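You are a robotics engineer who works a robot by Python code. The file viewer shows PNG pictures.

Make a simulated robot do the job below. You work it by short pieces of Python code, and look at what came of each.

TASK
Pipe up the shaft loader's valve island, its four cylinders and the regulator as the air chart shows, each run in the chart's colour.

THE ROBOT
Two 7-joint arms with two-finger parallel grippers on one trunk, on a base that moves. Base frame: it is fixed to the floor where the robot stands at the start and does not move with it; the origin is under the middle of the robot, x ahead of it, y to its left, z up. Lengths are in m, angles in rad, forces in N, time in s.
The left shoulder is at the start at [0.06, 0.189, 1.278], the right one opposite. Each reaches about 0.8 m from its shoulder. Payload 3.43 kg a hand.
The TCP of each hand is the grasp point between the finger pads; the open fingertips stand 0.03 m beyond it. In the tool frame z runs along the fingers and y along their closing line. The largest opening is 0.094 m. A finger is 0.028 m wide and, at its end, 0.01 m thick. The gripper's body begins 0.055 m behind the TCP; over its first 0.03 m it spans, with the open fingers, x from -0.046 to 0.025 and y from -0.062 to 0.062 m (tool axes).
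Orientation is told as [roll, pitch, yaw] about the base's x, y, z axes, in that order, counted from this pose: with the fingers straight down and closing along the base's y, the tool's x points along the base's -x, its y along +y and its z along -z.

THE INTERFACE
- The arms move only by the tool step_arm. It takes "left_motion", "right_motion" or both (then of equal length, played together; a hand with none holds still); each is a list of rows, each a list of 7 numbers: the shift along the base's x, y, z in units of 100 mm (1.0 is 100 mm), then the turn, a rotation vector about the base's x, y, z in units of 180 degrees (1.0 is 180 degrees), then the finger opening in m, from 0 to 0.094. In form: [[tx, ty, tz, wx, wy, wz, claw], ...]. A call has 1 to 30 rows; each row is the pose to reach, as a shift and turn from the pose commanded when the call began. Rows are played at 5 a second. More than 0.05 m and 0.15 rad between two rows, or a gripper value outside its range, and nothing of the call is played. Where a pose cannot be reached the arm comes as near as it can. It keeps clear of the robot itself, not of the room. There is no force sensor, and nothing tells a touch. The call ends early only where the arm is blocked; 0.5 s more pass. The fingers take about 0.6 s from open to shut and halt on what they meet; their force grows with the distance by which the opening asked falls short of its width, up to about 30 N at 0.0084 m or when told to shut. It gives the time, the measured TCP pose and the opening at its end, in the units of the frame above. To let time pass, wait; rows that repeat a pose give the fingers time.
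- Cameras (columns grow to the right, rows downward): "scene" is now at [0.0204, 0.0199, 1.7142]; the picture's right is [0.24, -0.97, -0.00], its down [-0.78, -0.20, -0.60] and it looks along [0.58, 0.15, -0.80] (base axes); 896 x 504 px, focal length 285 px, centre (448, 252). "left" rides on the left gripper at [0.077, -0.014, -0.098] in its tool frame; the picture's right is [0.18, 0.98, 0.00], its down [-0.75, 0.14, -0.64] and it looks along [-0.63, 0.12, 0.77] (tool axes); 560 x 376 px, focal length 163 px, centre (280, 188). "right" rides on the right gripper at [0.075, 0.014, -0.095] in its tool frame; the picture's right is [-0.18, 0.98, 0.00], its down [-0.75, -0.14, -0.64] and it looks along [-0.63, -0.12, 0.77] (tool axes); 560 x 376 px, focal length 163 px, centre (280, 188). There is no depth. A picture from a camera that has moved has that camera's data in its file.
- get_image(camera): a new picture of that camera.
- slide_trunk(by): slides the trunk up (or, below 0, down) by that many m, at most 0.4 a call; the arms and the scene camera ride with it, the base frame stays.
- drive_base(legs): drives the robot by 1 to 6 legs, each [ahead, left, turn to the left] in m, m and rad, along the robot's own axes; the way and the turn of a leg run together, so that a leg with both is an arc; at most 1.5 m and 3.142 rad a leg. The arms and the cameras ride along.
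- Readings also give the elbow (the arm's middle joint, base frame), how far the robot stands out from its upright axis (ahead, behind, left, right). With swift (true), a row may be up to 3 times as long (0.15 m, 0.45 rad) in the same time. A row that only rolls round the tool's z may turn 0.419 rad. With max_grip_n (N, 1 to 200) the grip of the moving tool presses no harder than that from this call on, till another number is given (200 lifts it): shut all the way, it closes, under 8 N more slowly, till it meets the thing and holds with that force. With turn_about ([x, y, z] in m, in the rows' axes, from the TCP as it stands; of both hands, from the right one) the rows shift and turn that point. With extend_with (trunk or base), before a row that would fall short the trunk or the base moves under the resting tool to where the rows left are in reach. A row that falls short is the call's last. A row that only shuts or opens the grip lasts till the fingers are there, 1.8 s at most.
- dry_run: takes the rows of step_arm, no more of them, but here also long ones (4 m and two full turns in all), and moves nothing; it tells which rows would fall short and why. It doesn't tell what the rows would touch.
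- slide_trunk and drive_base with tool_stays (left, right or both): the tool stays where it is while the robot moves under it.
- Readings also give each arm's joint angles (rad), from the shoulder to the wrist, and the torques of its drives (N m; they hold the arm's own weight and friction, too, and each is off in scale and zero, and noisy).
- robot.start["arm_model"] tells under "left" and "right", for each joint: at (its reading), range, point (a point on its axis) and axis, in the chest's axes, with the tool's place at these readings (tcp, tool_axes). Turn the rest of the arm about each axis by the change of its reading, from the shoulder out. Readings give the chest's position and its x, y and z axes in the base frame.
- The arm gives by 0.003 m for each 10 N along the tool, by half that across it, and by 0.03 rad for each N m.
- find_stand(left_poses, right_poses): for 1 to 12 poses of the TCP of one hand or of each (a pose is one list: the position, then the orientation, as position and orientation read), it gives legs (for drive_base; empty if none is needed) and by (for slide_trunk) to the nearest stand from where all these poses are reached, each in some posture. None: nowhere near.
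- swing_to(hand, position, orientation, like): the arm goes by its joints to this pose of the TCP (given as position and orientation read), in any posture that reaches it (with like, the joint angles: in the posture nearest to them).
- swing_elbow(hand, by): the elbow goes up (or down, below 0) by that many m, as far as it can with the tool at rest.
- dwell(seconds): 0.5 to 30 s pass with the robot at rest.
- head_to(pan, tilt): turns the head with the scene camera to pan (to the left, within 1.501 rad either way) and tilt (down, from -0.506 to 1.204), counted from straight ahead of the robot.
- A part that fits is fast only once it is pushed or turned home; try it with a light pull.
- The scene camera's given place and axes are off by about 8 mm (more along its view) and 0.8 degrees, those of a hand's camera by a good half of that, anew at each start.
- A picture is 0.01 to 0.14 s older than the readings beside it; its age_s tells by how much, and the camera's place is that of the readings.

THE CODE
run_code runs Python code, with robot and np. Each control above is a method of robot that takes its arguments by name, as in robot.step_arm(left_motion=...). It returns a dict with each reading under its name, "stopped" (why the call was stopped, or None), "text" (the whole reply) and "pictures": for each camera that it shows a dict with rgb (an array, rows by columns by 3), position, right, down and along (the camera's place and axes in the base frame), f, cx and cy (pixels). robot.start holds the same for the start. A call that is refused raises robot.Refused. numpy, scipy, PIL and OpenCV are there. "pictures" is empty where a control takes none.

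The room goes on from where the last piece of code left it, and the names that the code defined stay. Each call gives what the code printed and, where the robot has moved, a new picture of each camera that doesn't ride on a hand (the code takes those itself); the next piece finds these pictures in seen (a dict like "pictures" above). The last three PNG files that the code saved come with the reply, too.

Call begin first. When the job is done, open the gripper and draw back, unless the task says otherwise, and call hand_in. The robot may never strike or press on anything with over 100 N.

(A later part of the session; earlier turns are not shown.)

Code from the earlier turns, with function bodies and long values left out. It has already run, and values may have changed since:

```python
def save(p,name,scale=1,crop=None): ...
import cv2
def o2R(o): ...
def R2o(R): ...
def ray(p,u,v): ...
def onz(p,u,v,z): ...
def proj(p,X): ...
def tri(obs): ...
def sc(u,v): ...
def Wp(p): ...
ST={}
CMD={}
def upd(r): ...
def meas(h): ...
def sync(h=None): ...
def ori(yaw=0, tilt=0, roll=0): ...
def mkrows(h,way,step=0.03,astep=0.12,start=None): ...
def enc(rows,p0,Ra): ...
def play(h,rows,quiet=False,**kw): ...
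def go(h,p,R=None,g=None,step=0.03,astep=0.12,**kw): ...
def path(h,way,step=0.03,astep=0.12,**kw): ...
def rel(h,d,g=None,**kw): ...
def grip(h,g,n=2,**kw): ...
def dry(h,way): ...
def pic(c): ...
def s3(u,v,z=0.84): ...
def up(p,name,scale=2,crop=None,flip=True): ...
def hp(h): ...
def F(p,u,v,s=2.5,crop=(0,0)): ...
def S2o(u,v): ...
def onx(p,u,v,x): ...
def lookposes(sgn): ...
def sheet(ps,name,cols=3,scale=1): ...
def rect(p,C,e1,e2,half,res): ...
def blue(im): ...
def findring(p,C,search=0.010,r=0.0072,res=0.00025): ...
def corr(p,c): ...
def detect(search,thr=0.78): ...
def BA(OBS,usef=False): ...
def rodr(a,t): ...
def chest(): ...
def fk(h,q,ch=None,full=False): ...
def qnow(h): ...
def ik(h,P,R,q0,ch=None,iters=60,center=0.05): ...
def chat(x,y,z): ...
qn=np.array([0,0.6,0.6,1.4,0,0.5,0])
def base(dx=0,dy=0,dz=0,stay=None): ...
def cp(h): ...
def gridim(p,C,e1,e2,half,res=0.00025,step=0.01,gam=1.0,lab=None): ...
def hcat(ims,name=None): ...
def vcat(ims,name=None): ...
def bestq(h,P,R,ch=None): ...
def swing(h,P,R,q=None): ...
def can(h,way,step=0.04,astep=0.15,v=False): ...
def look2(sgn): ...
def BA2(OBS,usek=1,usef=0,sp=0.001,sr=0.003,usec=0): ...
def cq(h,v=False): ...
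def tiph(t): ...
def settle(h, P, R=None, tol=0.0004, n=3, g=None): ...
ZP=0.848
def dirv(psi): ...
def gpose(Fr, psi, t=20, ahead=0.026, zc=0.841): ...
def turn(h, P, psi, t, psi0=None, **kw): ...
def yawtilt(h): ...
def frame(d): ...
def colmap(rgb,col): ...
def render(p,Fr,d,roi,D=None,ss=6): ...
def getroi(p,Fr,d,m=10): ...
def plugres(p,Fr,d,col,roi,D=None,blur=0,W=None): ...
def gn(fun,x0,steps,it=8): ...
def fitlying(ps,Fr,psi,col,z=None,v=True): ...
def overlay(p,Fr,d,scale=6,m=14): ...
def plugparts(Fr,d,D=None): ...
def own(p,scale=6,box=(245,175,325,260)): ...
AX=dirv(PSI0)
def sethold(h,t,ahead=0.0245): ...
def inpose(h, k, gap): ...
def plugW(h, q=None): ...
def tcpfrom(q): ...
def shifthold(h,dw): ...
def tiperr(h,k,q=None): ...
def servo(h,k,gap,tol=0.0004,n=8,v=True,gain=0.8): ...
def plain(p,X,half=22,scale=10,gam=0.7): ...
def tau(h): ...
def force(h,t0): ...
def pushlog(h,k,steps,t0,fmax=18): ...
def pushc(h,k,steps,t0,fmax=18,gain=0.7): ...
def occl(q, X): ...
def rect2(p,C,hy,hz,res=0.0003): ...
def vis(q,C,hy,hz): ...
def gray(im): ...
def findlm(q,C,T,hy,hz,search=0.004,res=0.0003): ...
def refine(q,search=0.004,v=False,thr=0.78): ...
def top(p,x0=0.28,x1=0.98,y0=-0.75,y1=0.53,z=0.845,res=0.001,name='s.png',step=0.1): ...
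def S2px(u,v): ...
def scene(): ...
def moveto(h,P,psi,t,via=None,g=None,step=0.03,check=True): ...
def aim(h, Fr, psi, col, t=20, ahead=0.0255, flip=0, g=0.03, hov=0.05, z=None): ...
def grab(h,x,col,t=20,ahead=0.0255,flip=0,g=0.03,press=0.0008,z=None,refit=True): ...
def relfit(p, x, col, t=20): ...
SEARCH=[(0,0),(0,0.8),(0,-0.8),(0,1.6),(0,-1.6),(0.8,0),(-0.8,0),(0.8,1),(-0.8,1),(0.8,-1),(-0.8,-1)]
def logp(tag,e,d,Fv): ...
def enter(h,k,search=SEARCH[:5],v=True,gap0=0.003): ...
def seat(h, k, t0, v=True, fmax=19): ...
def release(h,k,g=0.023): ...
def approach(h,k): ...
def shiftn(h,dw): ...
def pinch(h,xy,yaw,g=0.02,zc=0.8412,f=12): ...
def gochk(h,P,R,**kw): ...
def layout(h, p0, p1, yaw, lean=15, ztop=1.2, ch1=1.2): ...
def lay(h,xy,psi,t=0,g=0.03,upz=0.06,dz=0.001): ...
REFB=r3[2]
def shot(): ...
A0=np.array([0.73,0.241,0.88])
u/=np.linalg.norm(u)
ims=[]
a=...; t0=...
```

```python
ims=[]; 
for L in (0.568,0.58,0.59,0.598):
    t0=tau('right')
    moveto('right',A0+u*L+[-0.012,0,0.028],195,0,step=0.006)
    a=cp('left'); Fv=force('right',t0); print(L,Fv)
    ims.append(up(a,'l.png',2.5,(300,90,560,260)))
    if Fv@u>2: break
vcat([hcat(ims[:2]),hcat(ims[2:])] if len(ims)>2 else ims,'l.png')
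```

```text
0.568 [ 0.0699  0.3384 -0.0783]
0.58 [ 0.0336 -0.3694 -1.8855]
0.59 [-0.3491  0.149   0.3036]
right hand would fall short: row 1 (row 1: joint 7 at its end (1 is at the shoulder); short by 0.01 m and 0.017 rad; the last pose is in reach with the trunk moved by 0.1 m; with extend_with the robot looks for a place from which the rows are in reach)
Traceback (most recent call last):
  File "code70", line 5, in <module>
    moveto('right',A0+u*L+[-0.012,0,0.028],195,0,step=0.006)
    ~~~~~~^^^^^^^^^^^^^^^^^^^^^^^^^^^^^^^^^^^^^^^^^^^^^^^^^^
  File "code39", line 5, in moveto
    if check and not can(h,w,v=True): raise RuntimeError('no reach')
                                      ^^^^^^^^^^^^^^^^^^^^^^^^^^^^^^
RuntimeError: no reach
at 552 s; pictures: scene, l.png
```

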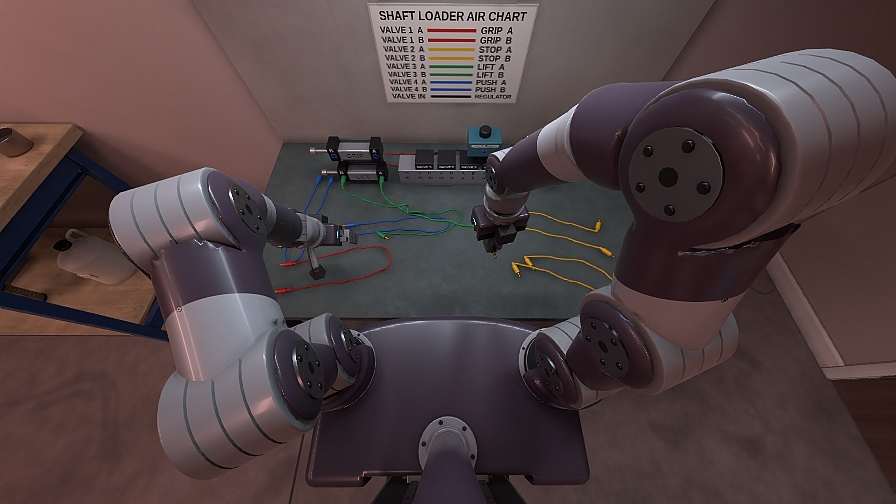

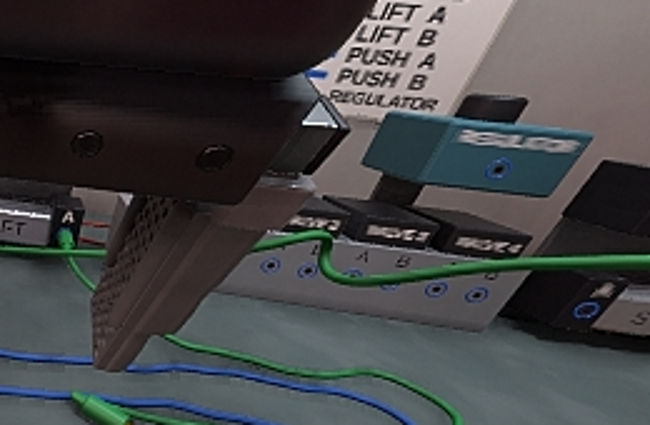

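```python
ims=[]; 
for L in (0.60,0.608,0.615):
    t0=tau('right')
    moveto('right',A0+u*L+[-0.012,0,0.028],186,0,step=0.006)
    a=cp('left'); Fv=force('right',t0); print(L,Fv)
    ims.append(up(a,'l.png',2.5,(300,90,560,260)))
    if Fv@u>1.5: break
robot.dwell(seconds=3)
moveto('right',A0+u*0.53+[-0.012,0,0.028],186,0,step=0.01)
a=cp('left'); ims.append(up(a,'l.png',2.5,(300,90,560,260)))
vcat([hcat(ims[:2]),hcat(ims[2:])] if len(ims)>2 else ims,'l.png')
```

```text
0.6 [ 0.0818  0.5682 -2.0153]
0.608 [ 0.028  -0.8494  1.3859]
0.615 [-0.0779  0.2157 -2.5411]
at 560 s; pictures: scene, l.png
```

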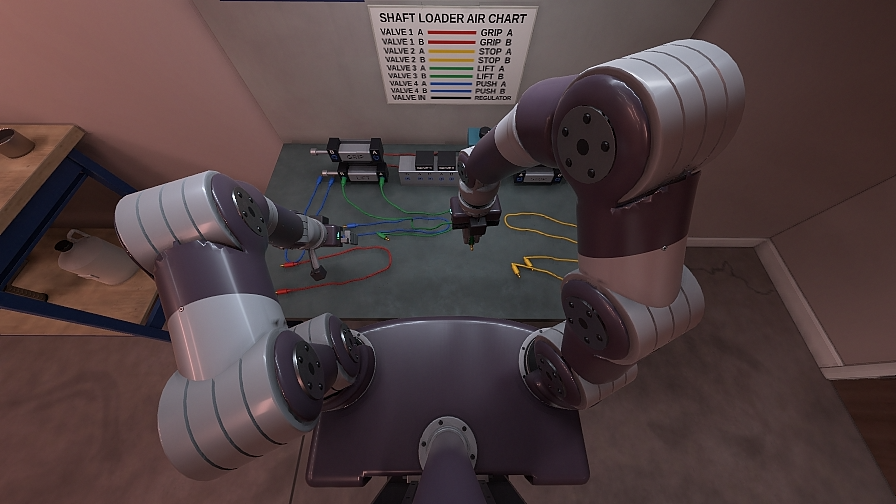

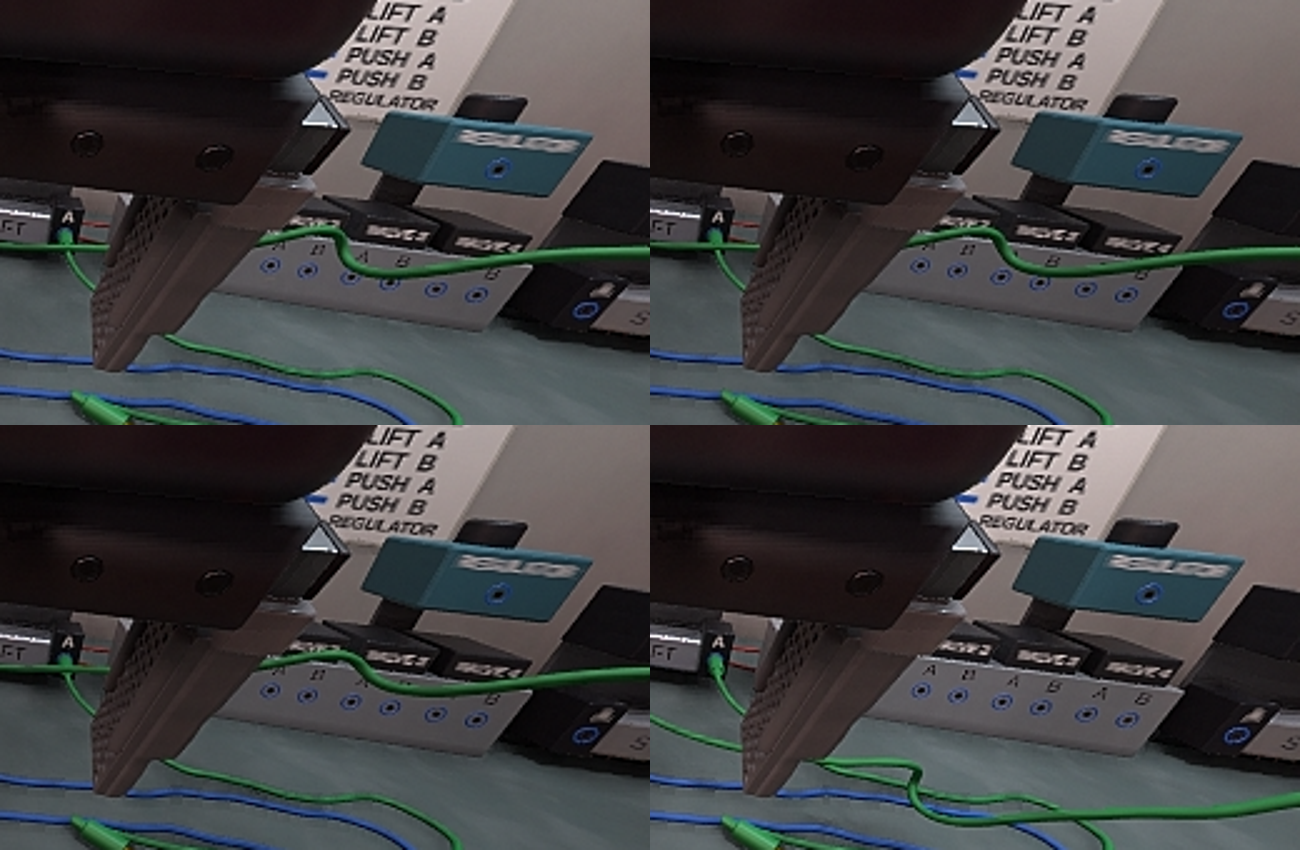

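```python
moveto('left',(0.42,0.3,1.05),0,10,g=0.03)
moveto('right',(0.50,-0.24,1.03),90,5,step=0.015)
moveto('right',(0.58,-0.22,0.98),0,12,step=0.015)
base(0.06)
shiftn('right',(0.002,0,-0.0004))
approach('right','3B')
a=cq('right',True); top(scene()); hcat([own(a,box=(235,175,315,260))],'t.png')
```

```text
chest [ 0.1455 -0.1109  1.2109]
q [-0.223  0.942  0.314  1.393 -0.463  0.169  0.675] tip [-8.9  1.7 -1.6]
marks ['IN', '1A', '1B', '2A', '2B', '4B', 'SA', 'PB', 'tIN', 't1A', 'tSB', 'STOP'] dpos mm [ 0.9  0.3 -0.9] drot [-0.   1.1 -1. ] res 1.9
at 572 s; pictures: scene, s.png, t.png
```

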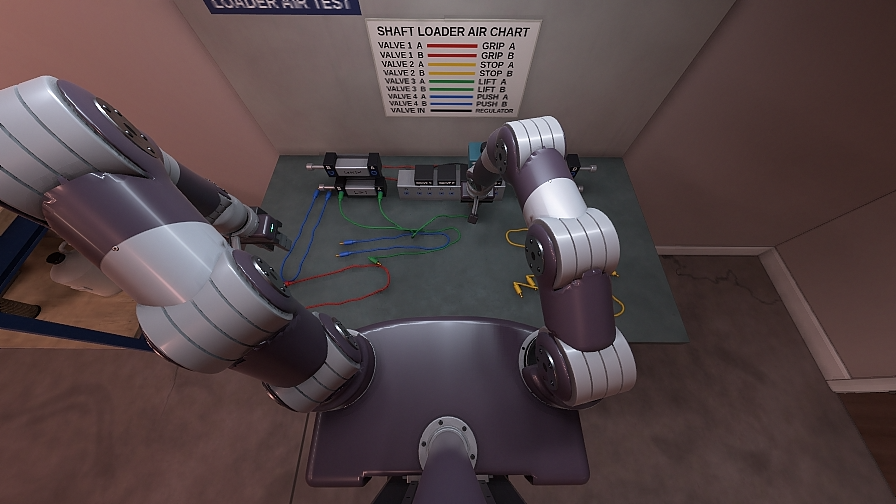

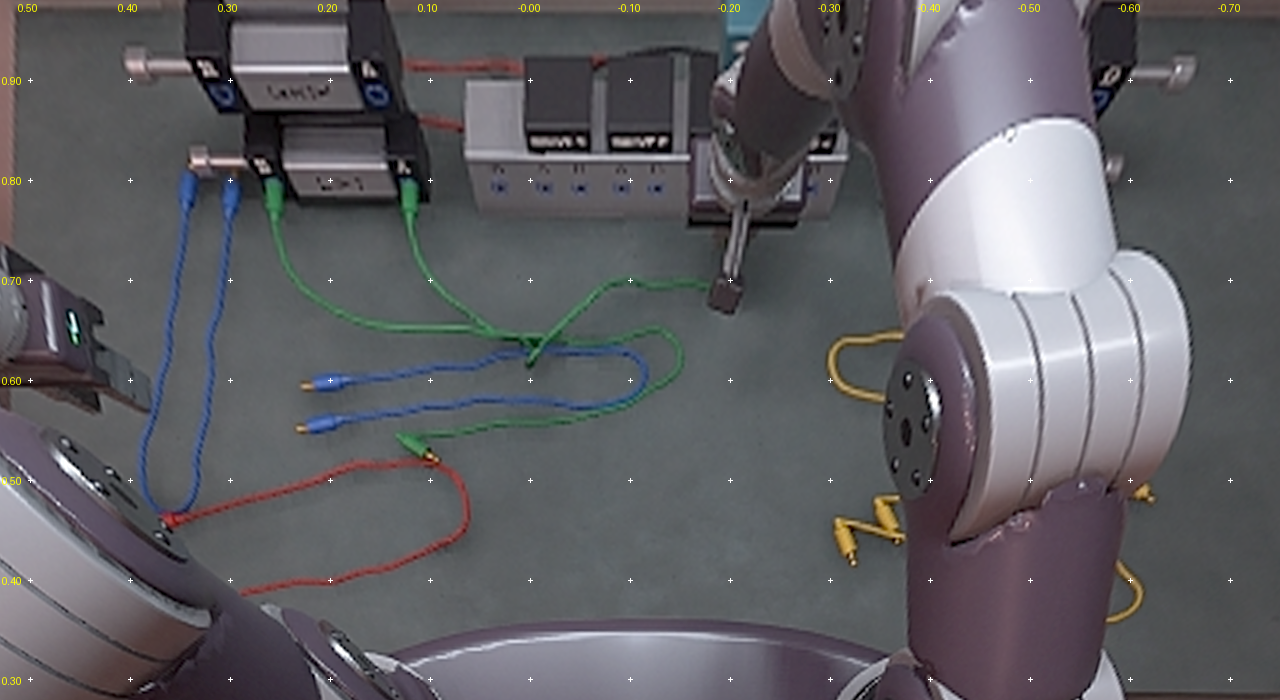

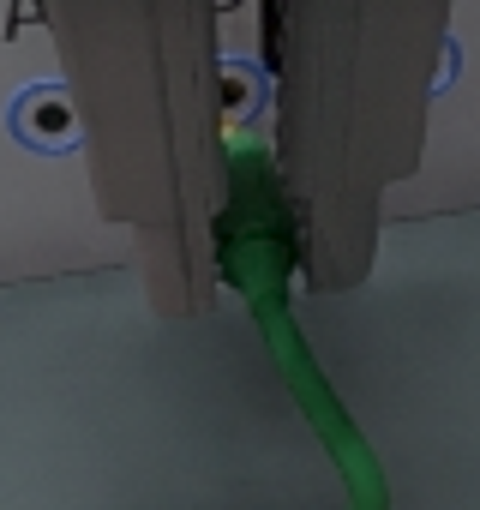

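```python
ok,t0,log=enter('right','3B')
print(ok); a=cq('right'); hcat([own(a,box=(235,175,315,260))],'t.png')
```

```text
e [-1.46 -0.66 -0.07] F [-0.2 -0.1  0.4]
   e [-0.55  0.14  0.01] F [0.2 0.1 0.2]
   e [0.57 0.08 1.32] F [-0.1 -0.2 -0.1]
   e [ 1.49 -0.17  0.19] F [ 1.  -0.4 -0.4]
   e [2.35 0.34 0.16] F [0.9 0.1 0.3]
   e [ 3.34 -0.11 -0.46] F [1.5 2.  2.9]
   e [ 3.38 -0.16 -0.44] F [ 1.6 -0.6  3. ]
   e [ 4.28 -0.14 -0.44] F [3.4 1.1 2.5]
True
at 579 s; pictures: scene, t.png
```

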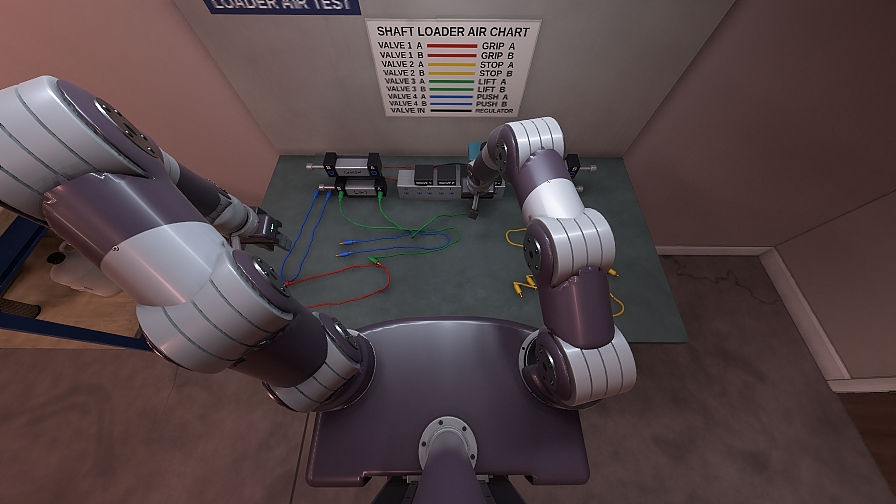

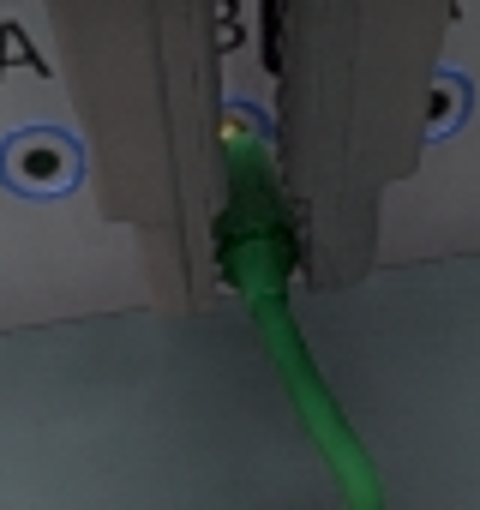

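```python
def finish(h,k,t0):
    dm,e=seat(h,k,t0)
    if dm>0.0128 and e[0]>dm-0.001:
        o=release(h,k); o.save('t.png'); return True
    print('NOT HOME'); hcat([own(cp(h),box=(235,175,325,260))],'t.png'); return False
rel('right',(0,0,-0.0006),quiet=True)
finish('right','3B',t0)
moveto('right',(0.62,-0.2,0.98),0,15)
moveto('right',(0.45,-0.6,1.05),0,10)
top(scene())
```

```text
push 7.6/4 8.3/5 9.1/7 9.8/10 10.5/12 13.9/9 14.5/12 14.5/14 14.5/19
  pull 14.5/10 14.5/2 14.5/-5 hole at [-0.13 -0.5 ]
at 594 s; pictures: scene, t.png, s.png
```

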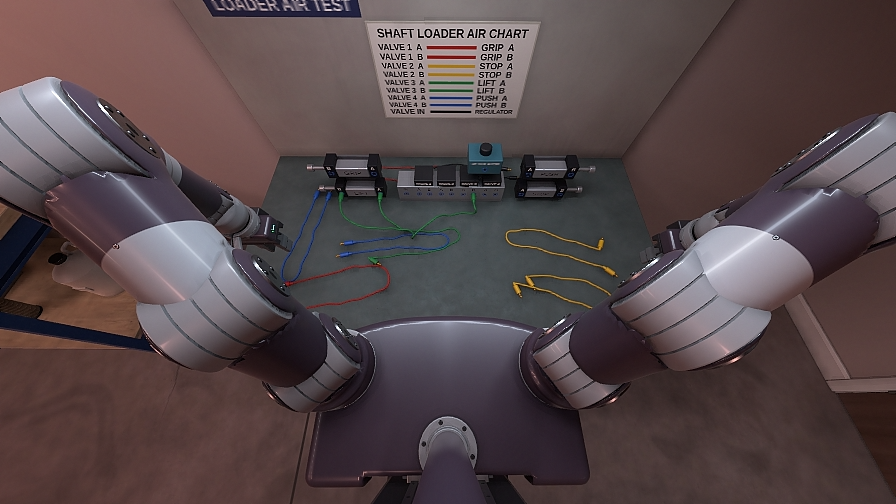

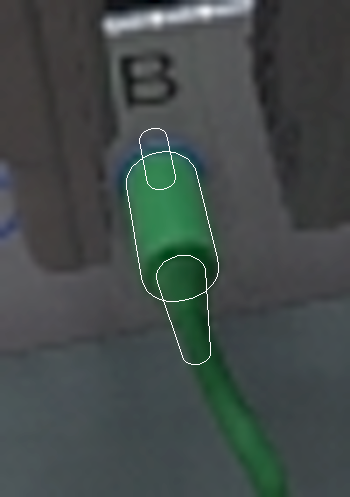

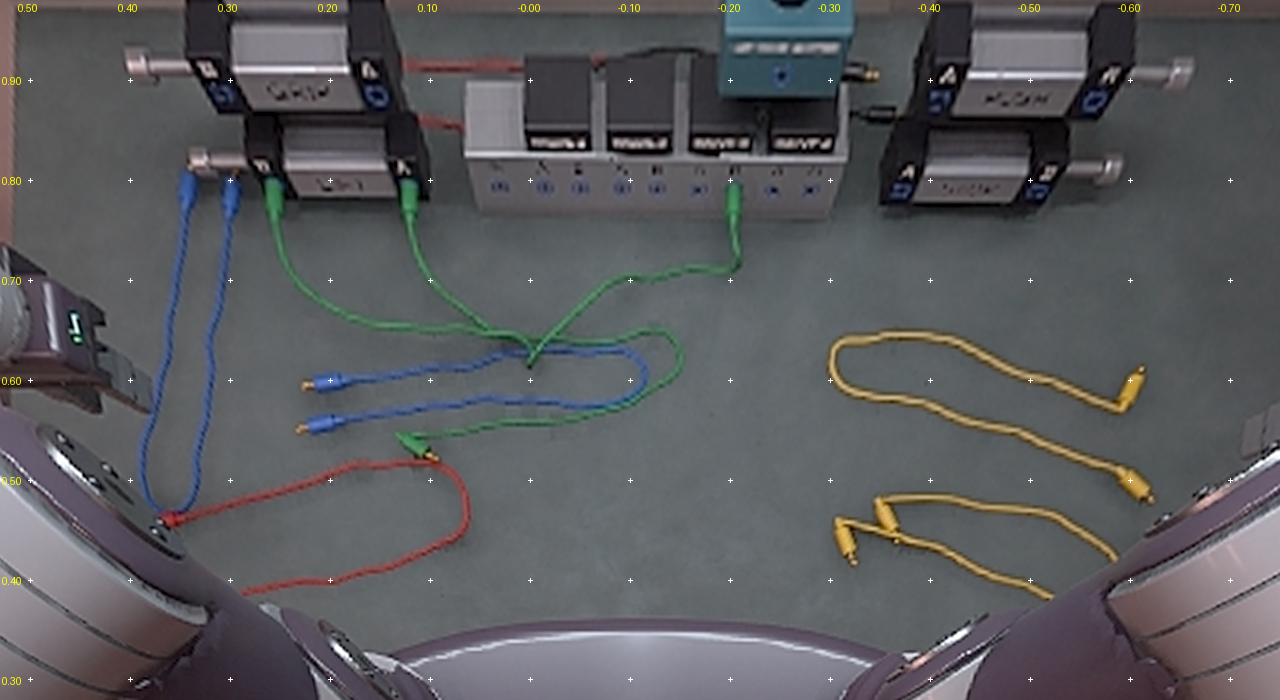

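```python
OFF={'left':(0.002,0.0001,-0.0004),'right':(0.002,0.0001,0.0001)}
base(-0.05)
moveto('left',(0.5,0.1,0.98),-85,0,g=0.016)
moveto('left',(0.553,0.0,0.93),-85,0,g=0.016)
a=cp('left'); top(a,0.48,0.66,-0.03,0.12,0.8445,0.0003,'t.png',0.02)
```

```text
chest [ 0.0943 -0.1143  1.2152]
at 601 s; pictures: scene, t.png
```

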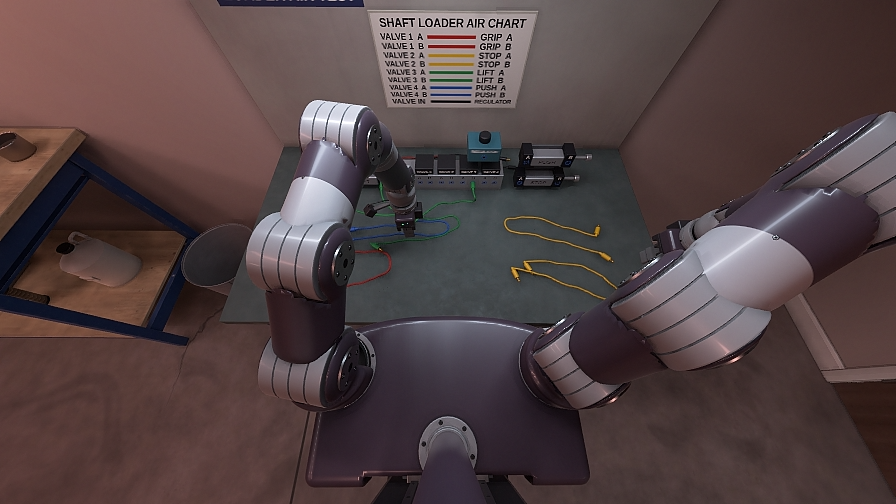

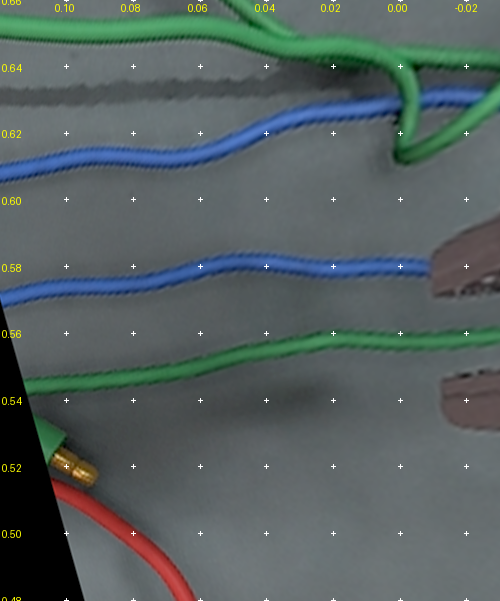

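```python
pinch('left',(0.549,0.068),-82,g=0.016)
moveto('left',(0.53,0.05,0.97),-75,0,step=0.012)
moveto('left',(0.42,-0.08,0.97),-20,0,step=0.015)
moveto('left',(0.40,-0.17,0.96),15,0,step=0.015)
i1=up(cp('left'),'l.png',1.5,(100,130,460,376))
moveto('left',(0.40,-0.17,0.925),15,0,step=0.01)
moveto('left',(0.45,-0.158,0.88),15,0,step=0.01)
i2=up(cp('left'),'l.png',1.5,(100,130,460,376)); hcat([i1,i2],'l.png')
```

```text
pinch gap 0.0047
at 616 s; pictures: scene, l.png
```

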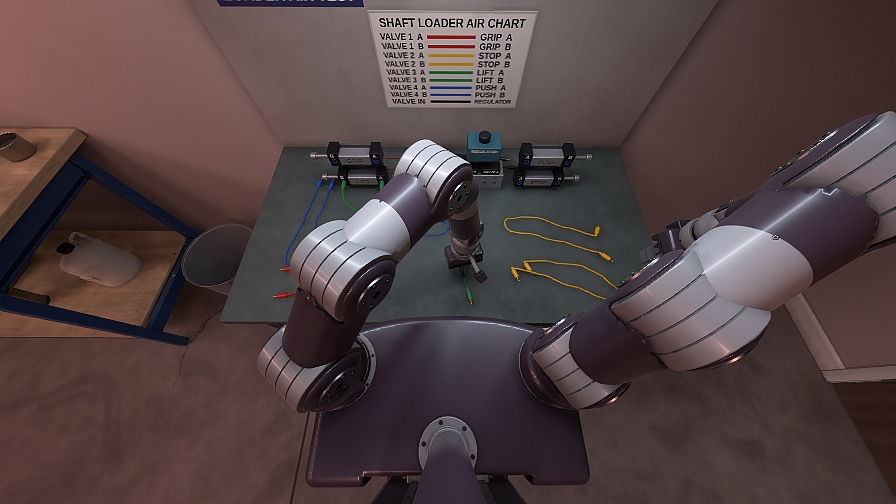

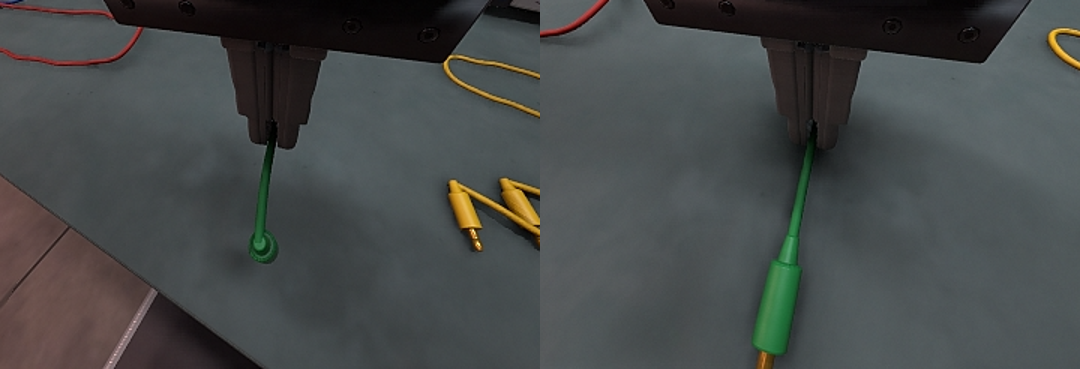

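```python
def unpinch(h,upz=0.07):
    p=CMD[h][0].copy(); p[2]=0.873; go(h,p,None,step=0.008,quiet=True)
    grip(h,0.009,3,max_grip_n=200,quiet=True); grip(h,0.018,2,quiet=True); rel(h,(0,0,upz),step=0.02,quiet=True)
def blobs(p,col,C,half=0.07,res=0.0005,z=None):
    # sleeves found in a top view about C: centre, axis angle, size
    z=z or ZP; im=rect(p,np.r_[C[:2],z],(0,-1,0),(-1,0,0),half,res); m=(colmap(im,col)>0.5).astype('u1')
    k=cv2.getStructuringElement(cv2.MORPH_ELLIPSE,(21,21)); o=cv2.morphologyEx(m,cv2.MORPH_OPEN,k)
    n,lab,st,cen=cv2.connectedComponentsWithStats(o); out=[]; c0=im.shape[0]//2
    for i in range(1,n):
        ij=np.argwhere(lab==i); X=np.stack([C[0]-(ij[:,0]-c0)*res,C[1]-(ij[:,1]-c0)*res],1); c=X.mean(0); w,V=np.linalg.eigh(np.cov((X-c).T))
        out.append((c,np.degrees(np.arctan2(V[1,1],V[0,1])),st[i,4]*res*res*1e6))
    return out
def guess(p,col,C,psi,half=0.07):
    bl=[b for b in blobs(p,col,C,half) if b[2]>200]; c,ang,ar=min(bl,key=lambda b:np.linalg.norm(b[0]-np.array(C[:2])))
    ang=psi+((ang-psi+90)%180-90); print('guess',c,round(ang),round(ar)); return c+0.013*dirv(ang)[:2],ang
unpinch('left')
a=cp('left'); Fr,psi=guess(a,'green',(0.37,-0.18),-165)
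P,R=gpose(Fr,psi); q0=qn.copy(); q0[6]=-2.3; print(ik('left',P,R,q0))
moveto('left',(0.44,-0.15,0.96),-120,5,g=0.03)
x,a=aim('left',Fr,psi,'green'); print(qnow('left')); overlay(a,np.r_[x[:2],ZP],dirv(x[2]),5,35).save('t.png')
```

```text
guess [ 0.3705 -0.1653] -166 403
(array([-0.6407,  0.6778,  0.8177,  1.3541,  0.5047,  0.5793, -2.7279]), np.float64(4.0021088121984346e-16), np.float64(0.27409815244380775))
fit [   0.3574   -0.1674 -166.9748] rms 0.135
[-0.642  0.576  0.735  1.503  0.473  0.609 -2.691]
at 626 s; pictures: scene, t.png
```

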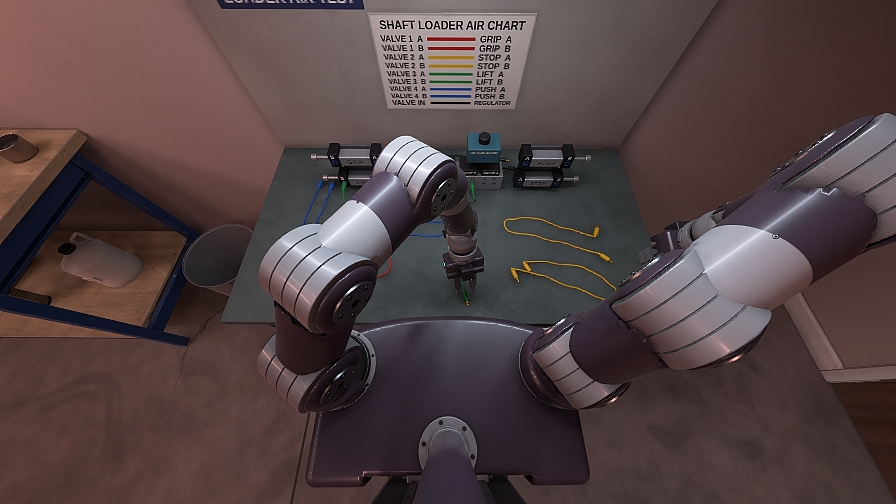

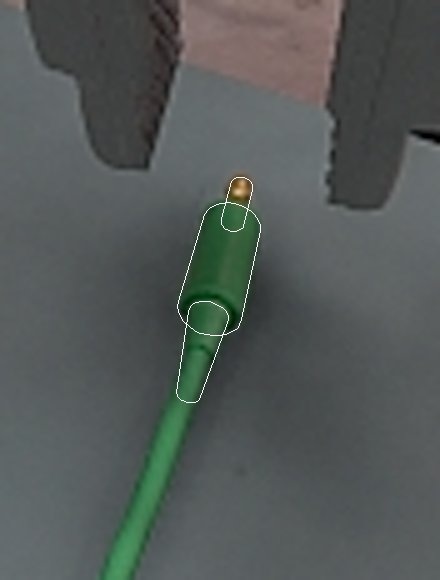

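```python
def take(h,x,col,**kw):
    r3=grab(h,x,col,**kw); rl=relfit(r3[0],x,col); print('rel',np.round(rl,4))
    shiftn(h,OFF[h]); shiftn(h,(np.clip(rl[0]-0.024,-0.003,0.003),0,0)); return r3
r3=take('left',x,'green')
moveto('left',(0.43,-0.24,0.97),-110,12,step=0.015)
moveto('left',(0.53,-0.25,0.98),-40,12,step=0.015)
moveto('left',(0.60,-0.19,0.96),0,15,step=0.015)
base(0.06)
approach('left','3A')
a=cq('left',True); top(scene()); hcat([own(r3[2]),own(a)],'t.png')
```

```text
fit [   0.3576   -0.1674 -167.7858] rms 0.144
grab dz -0.2 Fz -4.8 gap 0.0124
rel [0.0287 0.003  0.2365]
chest [ 0.1574 -0.1135  1.2193]
q [-0.518  1.03   0.351  1.126 -0.483  0.361  0.939] tip [-8.8  1.   0.6]
marks ['IN', '1A', '1B', '2A', '4A', '4B', 'GA', 'SA', 'tLA', 'tGA', 'tSA'] dpos mm [-0.6 -0.6 -1. ] drot [-1.5  1.2 -0.3] res 1.7
at 640 s; pictures: scene, s.png, t.png
```

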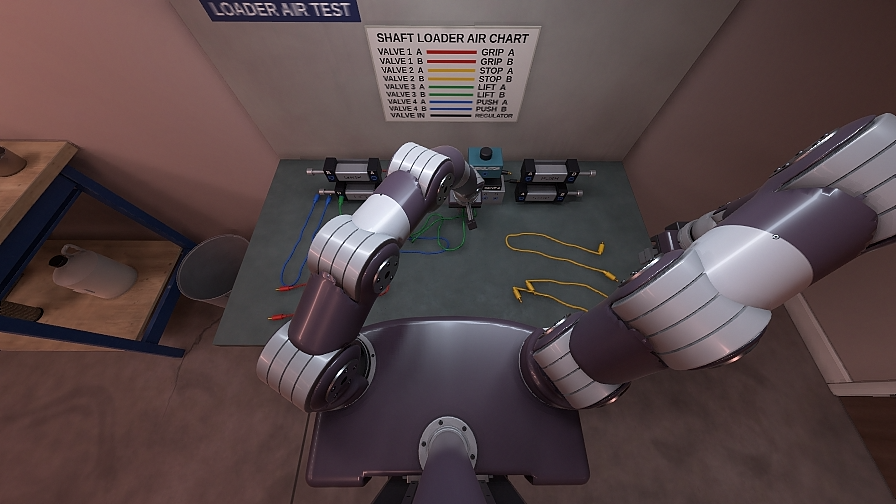

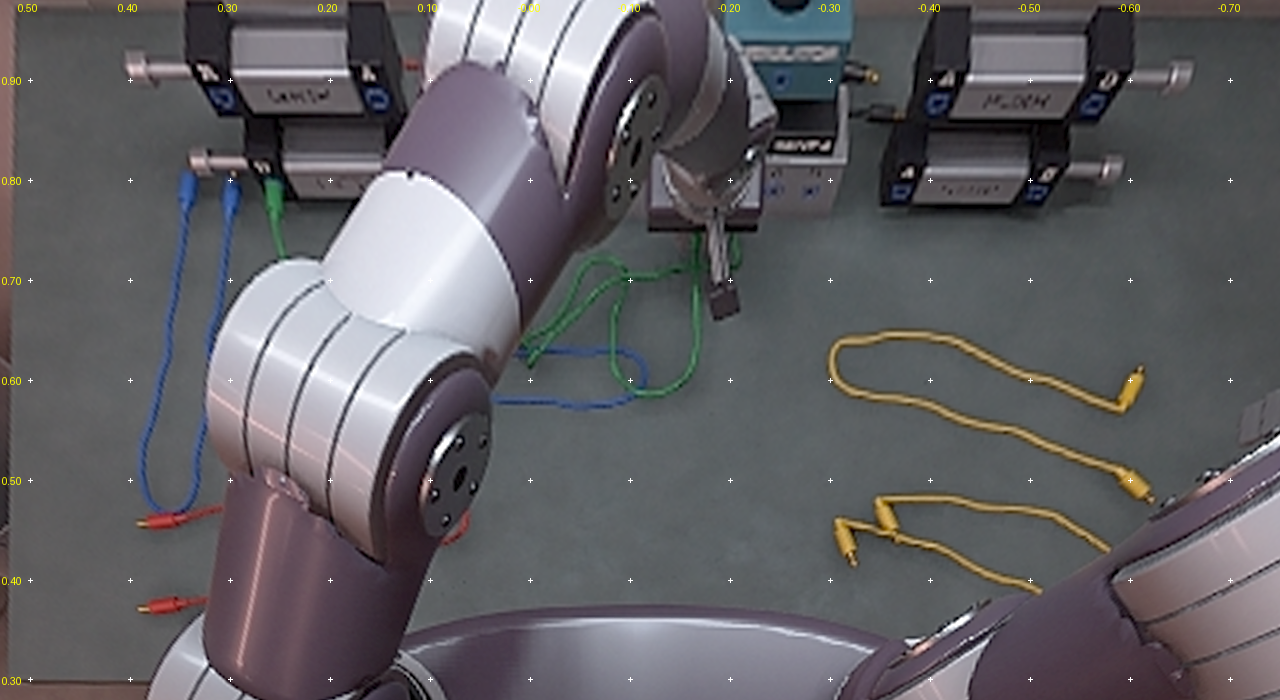

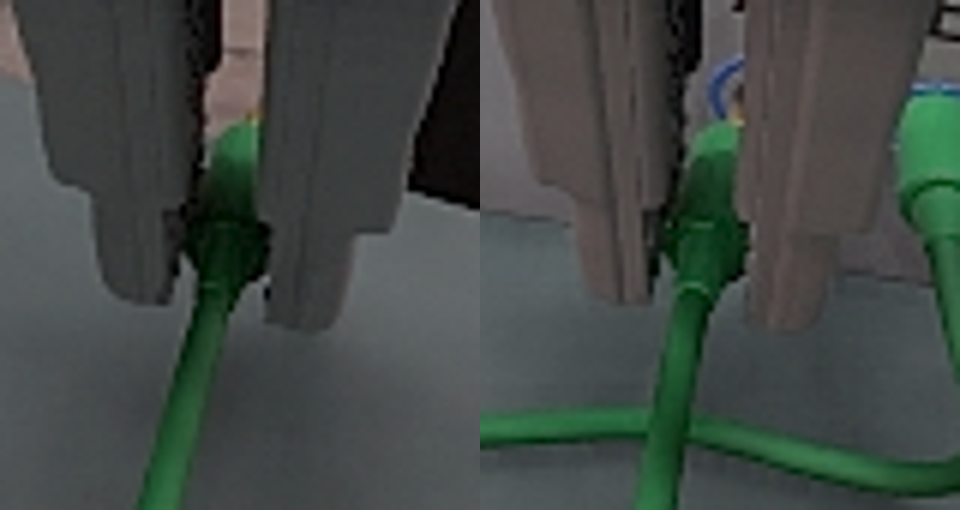

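```python
def relax(h,t0):
    Fv=force(h,t0); rel(h,-np.clip(Fv*[0,1,0.5],-2,2)*0.0004,quiet=True)
def insert(h,k,v=True,search=SEARCH[:5]):
    global t0
    ok,t0,log=enter(h,k,search,v=False)
    if v or not ok: print('  enter',' '.join('(%.1f %.1f %.1f|%.0f)'%(*(e*1000),Fv[0]) for e,Fv in log))
    if not ok:
        print('NOT ENTERED'); hcat([own(cp(h),box=(235,175,325,260))],'t.png'); return False
    relax(h,t0)
    return finish(h,k,t0)
insert('left','3A')
```

```text
enter (-2.3 -0.2 -0.5|1) (-0.3 0.1 -0.0|-1) (0.3 0.4 -1.0|-0) (0.9 0.2 0.1|0) (2.4 -0.1 -0.2|0) (2.7 -0.1 -0.2|2) (2.7 -0.1 -0.2|2) (2.7 -0.1 -0.2|3) (3.5 -0.0 -0.1|3) (1.8 -0.0 -0.1|2) (2.9 -0.0 -0.1|3) (3.6 -0.0 -0.1|4) (3.7 -0.0 -0.1|5) (3.9 -0.2 1.5|1) (3.9 -0.2 1.7|1) (4.1 -0.2 1.7|4) (4.2 -0.2 1.7|5) (4.2 -0.1 1.7|4) (2.5 -0.1 1.6|2) (2.8 -0.2 1.2|4) (2.9 -0.2 1.2|3) (3.9 -0.2 0.1|5) (4.0 -0.1 0.1|2) (4.0 -0.0 -0.8|4) (2.3 -0.1 -0.8|1) (2.5 -0.0 -0.8|2) (2.7 -0.0 -0.7|3) (3.4 -0.0 -0.7|4) (3.5 0.0 -0.6|3) (3.5 0.0 -0.6|0) (3.9 0.0 -0.6|5) (4.1 0.2 0.4|2) (4.1 0.3 1.1|3) (4.1 0.2 1.0|4) (3.1 0.1 1.6|2) (3.8 0.1 1.5|4) (3.8 0.1 1.5|0) (4.2 0.1 1.5|5)
  push 6.5/4 6.7/7 7.5/10 8.2/11 9.1/15 12.6/13 13.2/14 13.3/17
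  pull 13.4/8 13.4/-2 13.3/-5 hole at [-0.17  0.43]
at 670 s; pictures: scene, t.png
```

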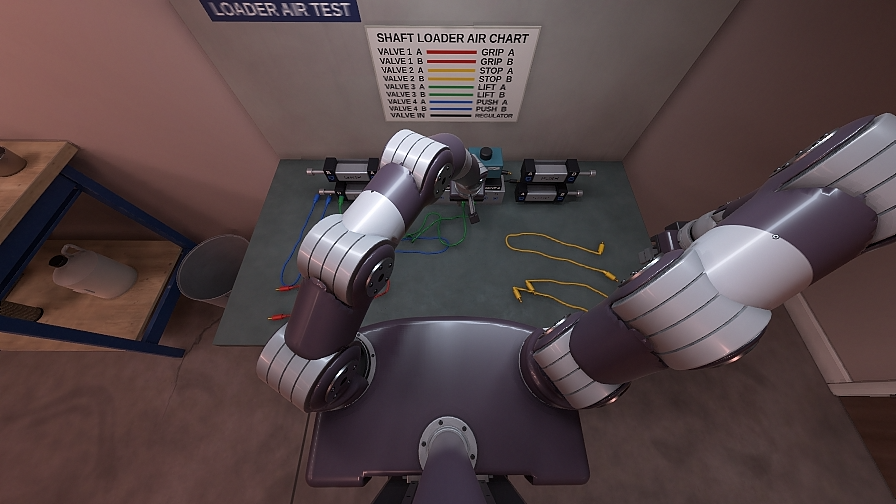

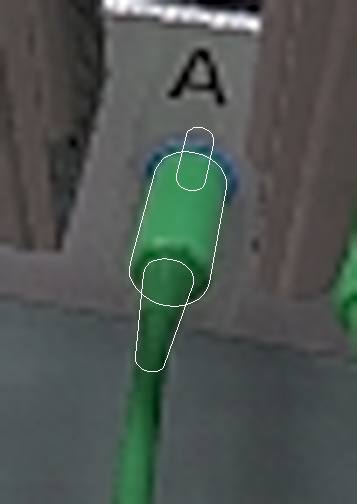

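```python
def enter(h,k,search=SEARCH[:5],v=True,gap0=0.003):
    servo(h,k,gap0,tol=0.0005,n=5,v=False)
    t0=tau(h); rel(h,(0,0,0),quiet=True); t0=(t0+tau(h))/2
    e,d,q=tiperr(h,k); Fv=np.zeros(3); log=[]
    for oy,oz in search:
        tg=np.array([0,oy,oz])*0.001; near=0
        for i in range(14):
            er=e-tg; er[0]=0
            adv=0.0012 if Fv[0]<1.5 else (0.0008 if Fv[0]<4 else (0 if Fv[0]<5.5 else -0.001))
            rel(h,AX*adv-0.7*np.clip(er,-0.001,0.001),quiet=True,step=0.004)
            e,d,q=tiperr(h,k); Fv=force(h,t0); log.append((e,Fv))
            if v: logp('e',e,d,Fv)
            if e[0]>0.0032: return True,t0,log
            if Fv[0]>3:
                near+=1 if np.linalg.norm((e-tg)[1:])<0.0004 else 0.34
                if near>=2: break
        rel(h,-AX*0.003,quiet=True); e,d,q=tiperr(h,k); Fv=force(h,t0)
    rel(h,-AX*0.005,quiet=True)
    return False,t0,log
def seat(h,k,t0,v=True,fmax=19):
    Fv=force(h,t0); e,d,q=tiperr(h,k); log=[]
    for i in range(20):
        side=-np.clip(Fv*[0,1,0.5],-2,2)*0.0002
        rel(h,AX*0.002+side,quiet=True,step=0.004); ep=e
        e,d,q=tiperr(h,k); Fv=force(h,t0); log.append((e[0]*1000,Fv[0]))
        if Fv[0]>fmax or (Fv[0]>10 and e[0]<0.0055) or (Fv[0]>16 and e[0]>0.012 and e[0]-ep[0]<0.0005 and log[-2][1]>13): break
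    print('  push',' '.join('%.1f/%.0f'%x for x in log))
    dmax=e[0]; log=[]
    for i in range(10):
        rel(h,-AX*min(0.005,max(0.001,(Fv[0]+3.5)*0.0005)),quiet=True,step=0.004); e,d,q=tiperr(h,k); Fv=force(h,t0); log.append((e[0]*1000,Fv[0]))
        if Fv[0]<-3 or e[0]<dmax-0.001: break
    print('  pull',' '.join('%.1f/%.0f'%x for x in log),'hole at',np.round(e[1:]*1000,2))
    rel(h,-AX*Fv[0]*0.0006,quiet=True)
    return dmax,e
def park(h):
    p=CMD[h][0]; y,t=yawtilt(h); s=1 if h=='left' else -1; c=chest()[0]
    if p[0]>0.62 or p[2]<0.98: moveto(h,(min(p[0],0.62),p[1],max(p[2],1.0)),y,min(t,12))
    moveto(h,(c[0]+0.27,c[1]+s*0.5,1.06),0,5)
park('left'); top(scene())
```

```text
at 677 s; pictures: scene, s.png
```

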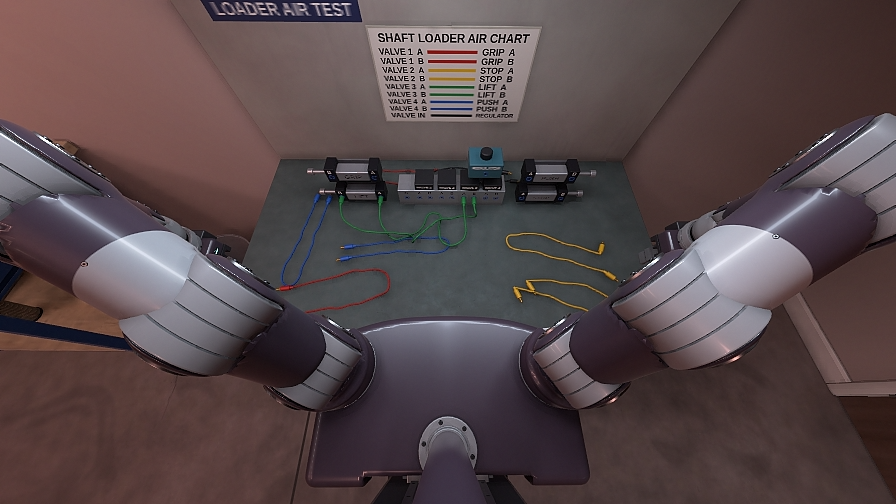

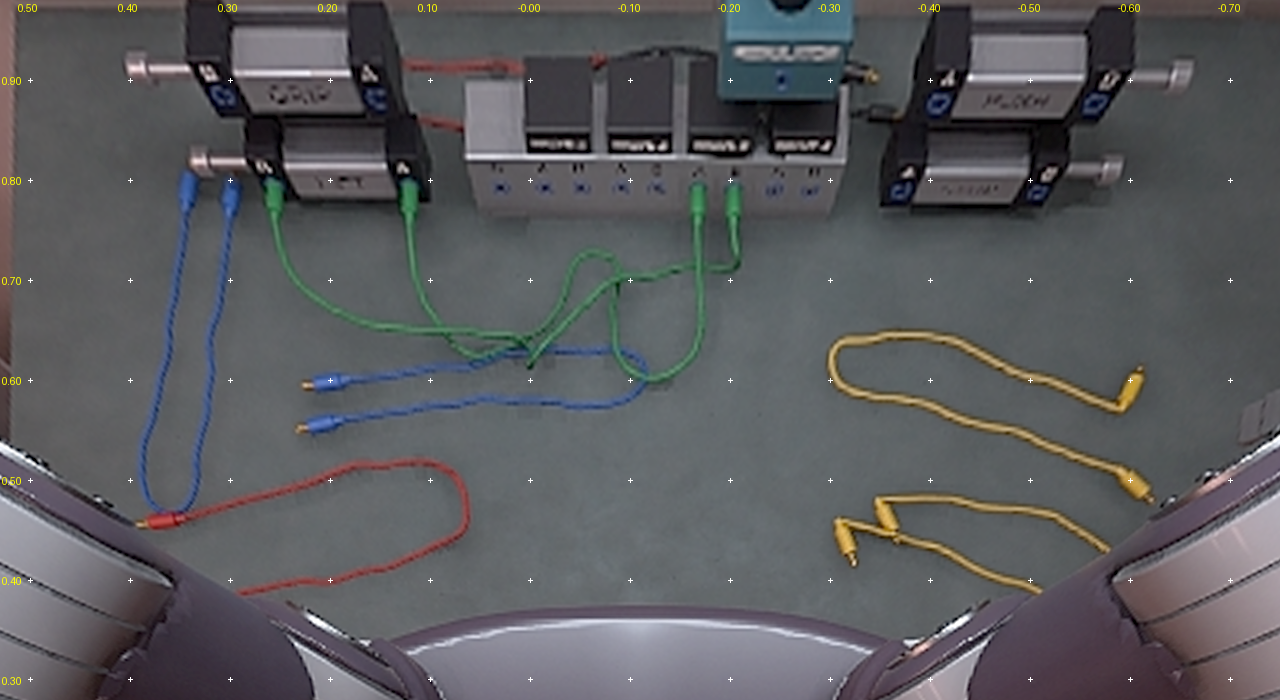

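```python
moveto('right',(0.55,-0.6,0.99),-20,10,g=0.03)
x,a=aim('right',(0.603,-0.607),-20,'yellow'); print(qnow('right')); overlay(a,np.r_[x[:2],ZP],dirv(x[2]),5,35).save('t.png')
```

```text
fit [  0.6031  -0.6062 -26.2379] rms 0.303
[ 0.752  0.613  0.759  1.314  0.792  0.182 -1.155]
at 679 s; pictures: scene, t.png
```

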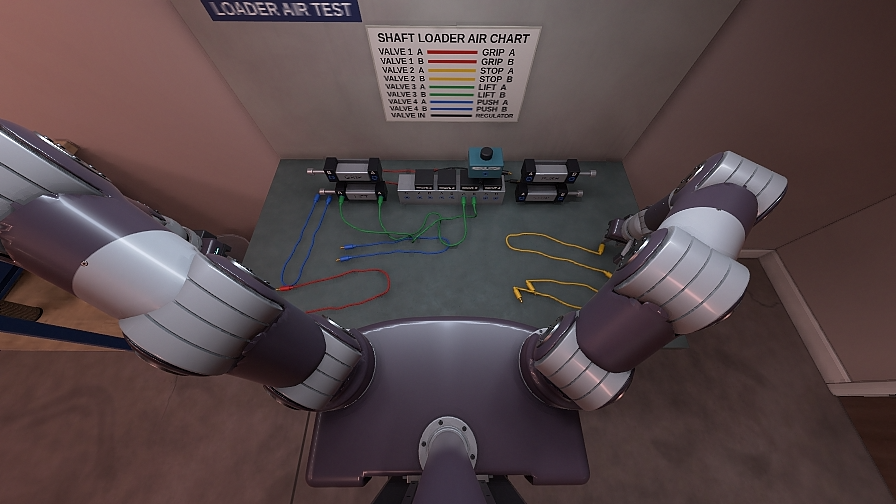

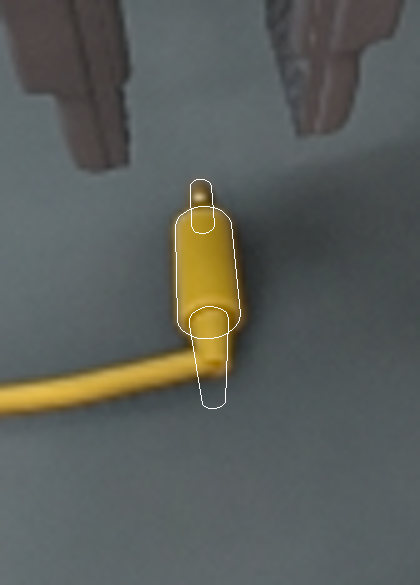

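```python
def fitlying(ps,Fr,psi,col,z=None,v=True):
    z=z or ZP; x=np.array([Fr[0],Fr[1],psi],float)
    for blur,m in ((3,12),(1,6),(0,4)):
        rois=[getroi(p,np.r_[x[:2],z],dirv(x[2]),m) for p in ps]; Ws=[]
        for p,roi in zip(ps,rois):
            sl,re,tp=plugparts(np.r_[x[:2],z],dirv(x[2])); W=np.zeros((roi[3]-roi[1],roi[2]-roi[0]),'u1')
            cv2.fillConvexPoly(W,cv2.convexHull((proj(p,np.vstack([sl,tp]))-roi[:2]-0.5).round().astype('i4')),1)
            Ws.append(cv2.dilate(W,cv2.getStructuringElement(cv2.MORPH_ELLIPSE,(2*m-1,2*m-1))).astype('f4'))
        x,r=gn(lambda x: np.concatenate([plugres(p,np.r_[x[:2],z],dirv(x[2]),col,roi,None,blur,W) for p,roi,W in zip(ps,rois,Ws)]),x,[0.0004,0.0004,1.0])
    if v: print('fit',x,'rms',round(float(r.std()),3))
    return x
def grab(h,x,col,t=20,ahead=0.0245,flip=0,g=0.028,press=0.0008,z=None,refit=True):
    def gp(x):
        P,R=gpose(x[:2],x[2],t,ahead,zc=0.8403); return P,ori(x[2]+flip,t)
    P,R=gp(x)
    if not can(h,[(P+[0,0,0.018],R),(P,R)],v=True): raise RuntimeError('no reach')
    go(h,P+[0,0,0.018],R,g,step=0.02,quiet=True)
    a=cp(h); x2=fitlying([a],x[:2],x[2],col,z) if refit else x
    if np.linalg.norm(x2[:2]-x[:2])>0.005 or abs(x2[2]-x[2])>7: raise RuntimeError('fit moved')
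    x=(x+x2)/2; P,R=gp(x)
    e=np.clip(meas(h)[0]-CMD[h][0],-0.003,0.003)*0.6
    go(h,P+[0,0,0.004]-e,R,g,step=0.01,quiet=True)
    if refit:
        for i in range(2):
            a=cp(h); x3=fitlying([a],x[:2],x[2],col,z,v=False); dv=(gp(np.r_[x3[:2],x[2]])[0]-tcpfrom(a)[0])*[1,1,0]
            if np.linalg.norm(dv)<0.0013 or np.linalg.norm(dv)>0.007: break
            rel(h,dv*0.8,quiet=True)
    t0=tau(h); p=CMD[h][0].copy(); p[2]=P[2]-press
    go(h,p,R,g,step=0.01,quiet=True)
    for i in range(3):
        Fz=force(h,t0)[2]
        if Fz<-0.7 or meas(h)[0][2]<P[2]-0.0012: break
        rel(h,(0,0,-0.0007),quiet=True)
    a3=cp(h); zz=meas(h)[0][2]-P[2]
    grip(h,0.0,3,quiet=True); a4=cp(h)
    print('grab dz',round(zz*1000,1),'Fz',round(Fz,1),'gap',ST[h+'_finger_gap'])
    rel(h,(0,0,0.035),step=0.012,quiet=True); a5=cp(h); sethold(h,t)
    if not 0.011<ST[h+'_finger_gap']<0.0142: raise RuntimeError('bad grip')
    return a3,a4,a5
def ownh(p): return own(p,box=(245,175,325,260) if p['h']=='left' else (235,175,315,260))
x=fitlying([a],x[:2],x[2],'yellow')
r3=take('right',x,'yellow')
moveto('right',(0.66,-0.5,0.96),0,12,step=0.015)
moveto('right',(0.66,-0.3,0.97),0,12,step=0.015)
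moveto('right',(0.66,-0.13,0.96),0,15,step=0.015)
top(scene()); hcat([ownh(r3[2]),ownh(cp('right')),ownh(REFB)],'t.png')
```

```text
fit [  0.6017  -0.6056 -25.8527] rms 0.17
fit [  0.6004  -0.6036 -25.8953] rms 0.203
grab dz -0.3 Fz -1.2 gap 0.0125
rel [0.0242 0.0003 0.267 ]
at 694 s; pictures: scene, s.png, t.png
```

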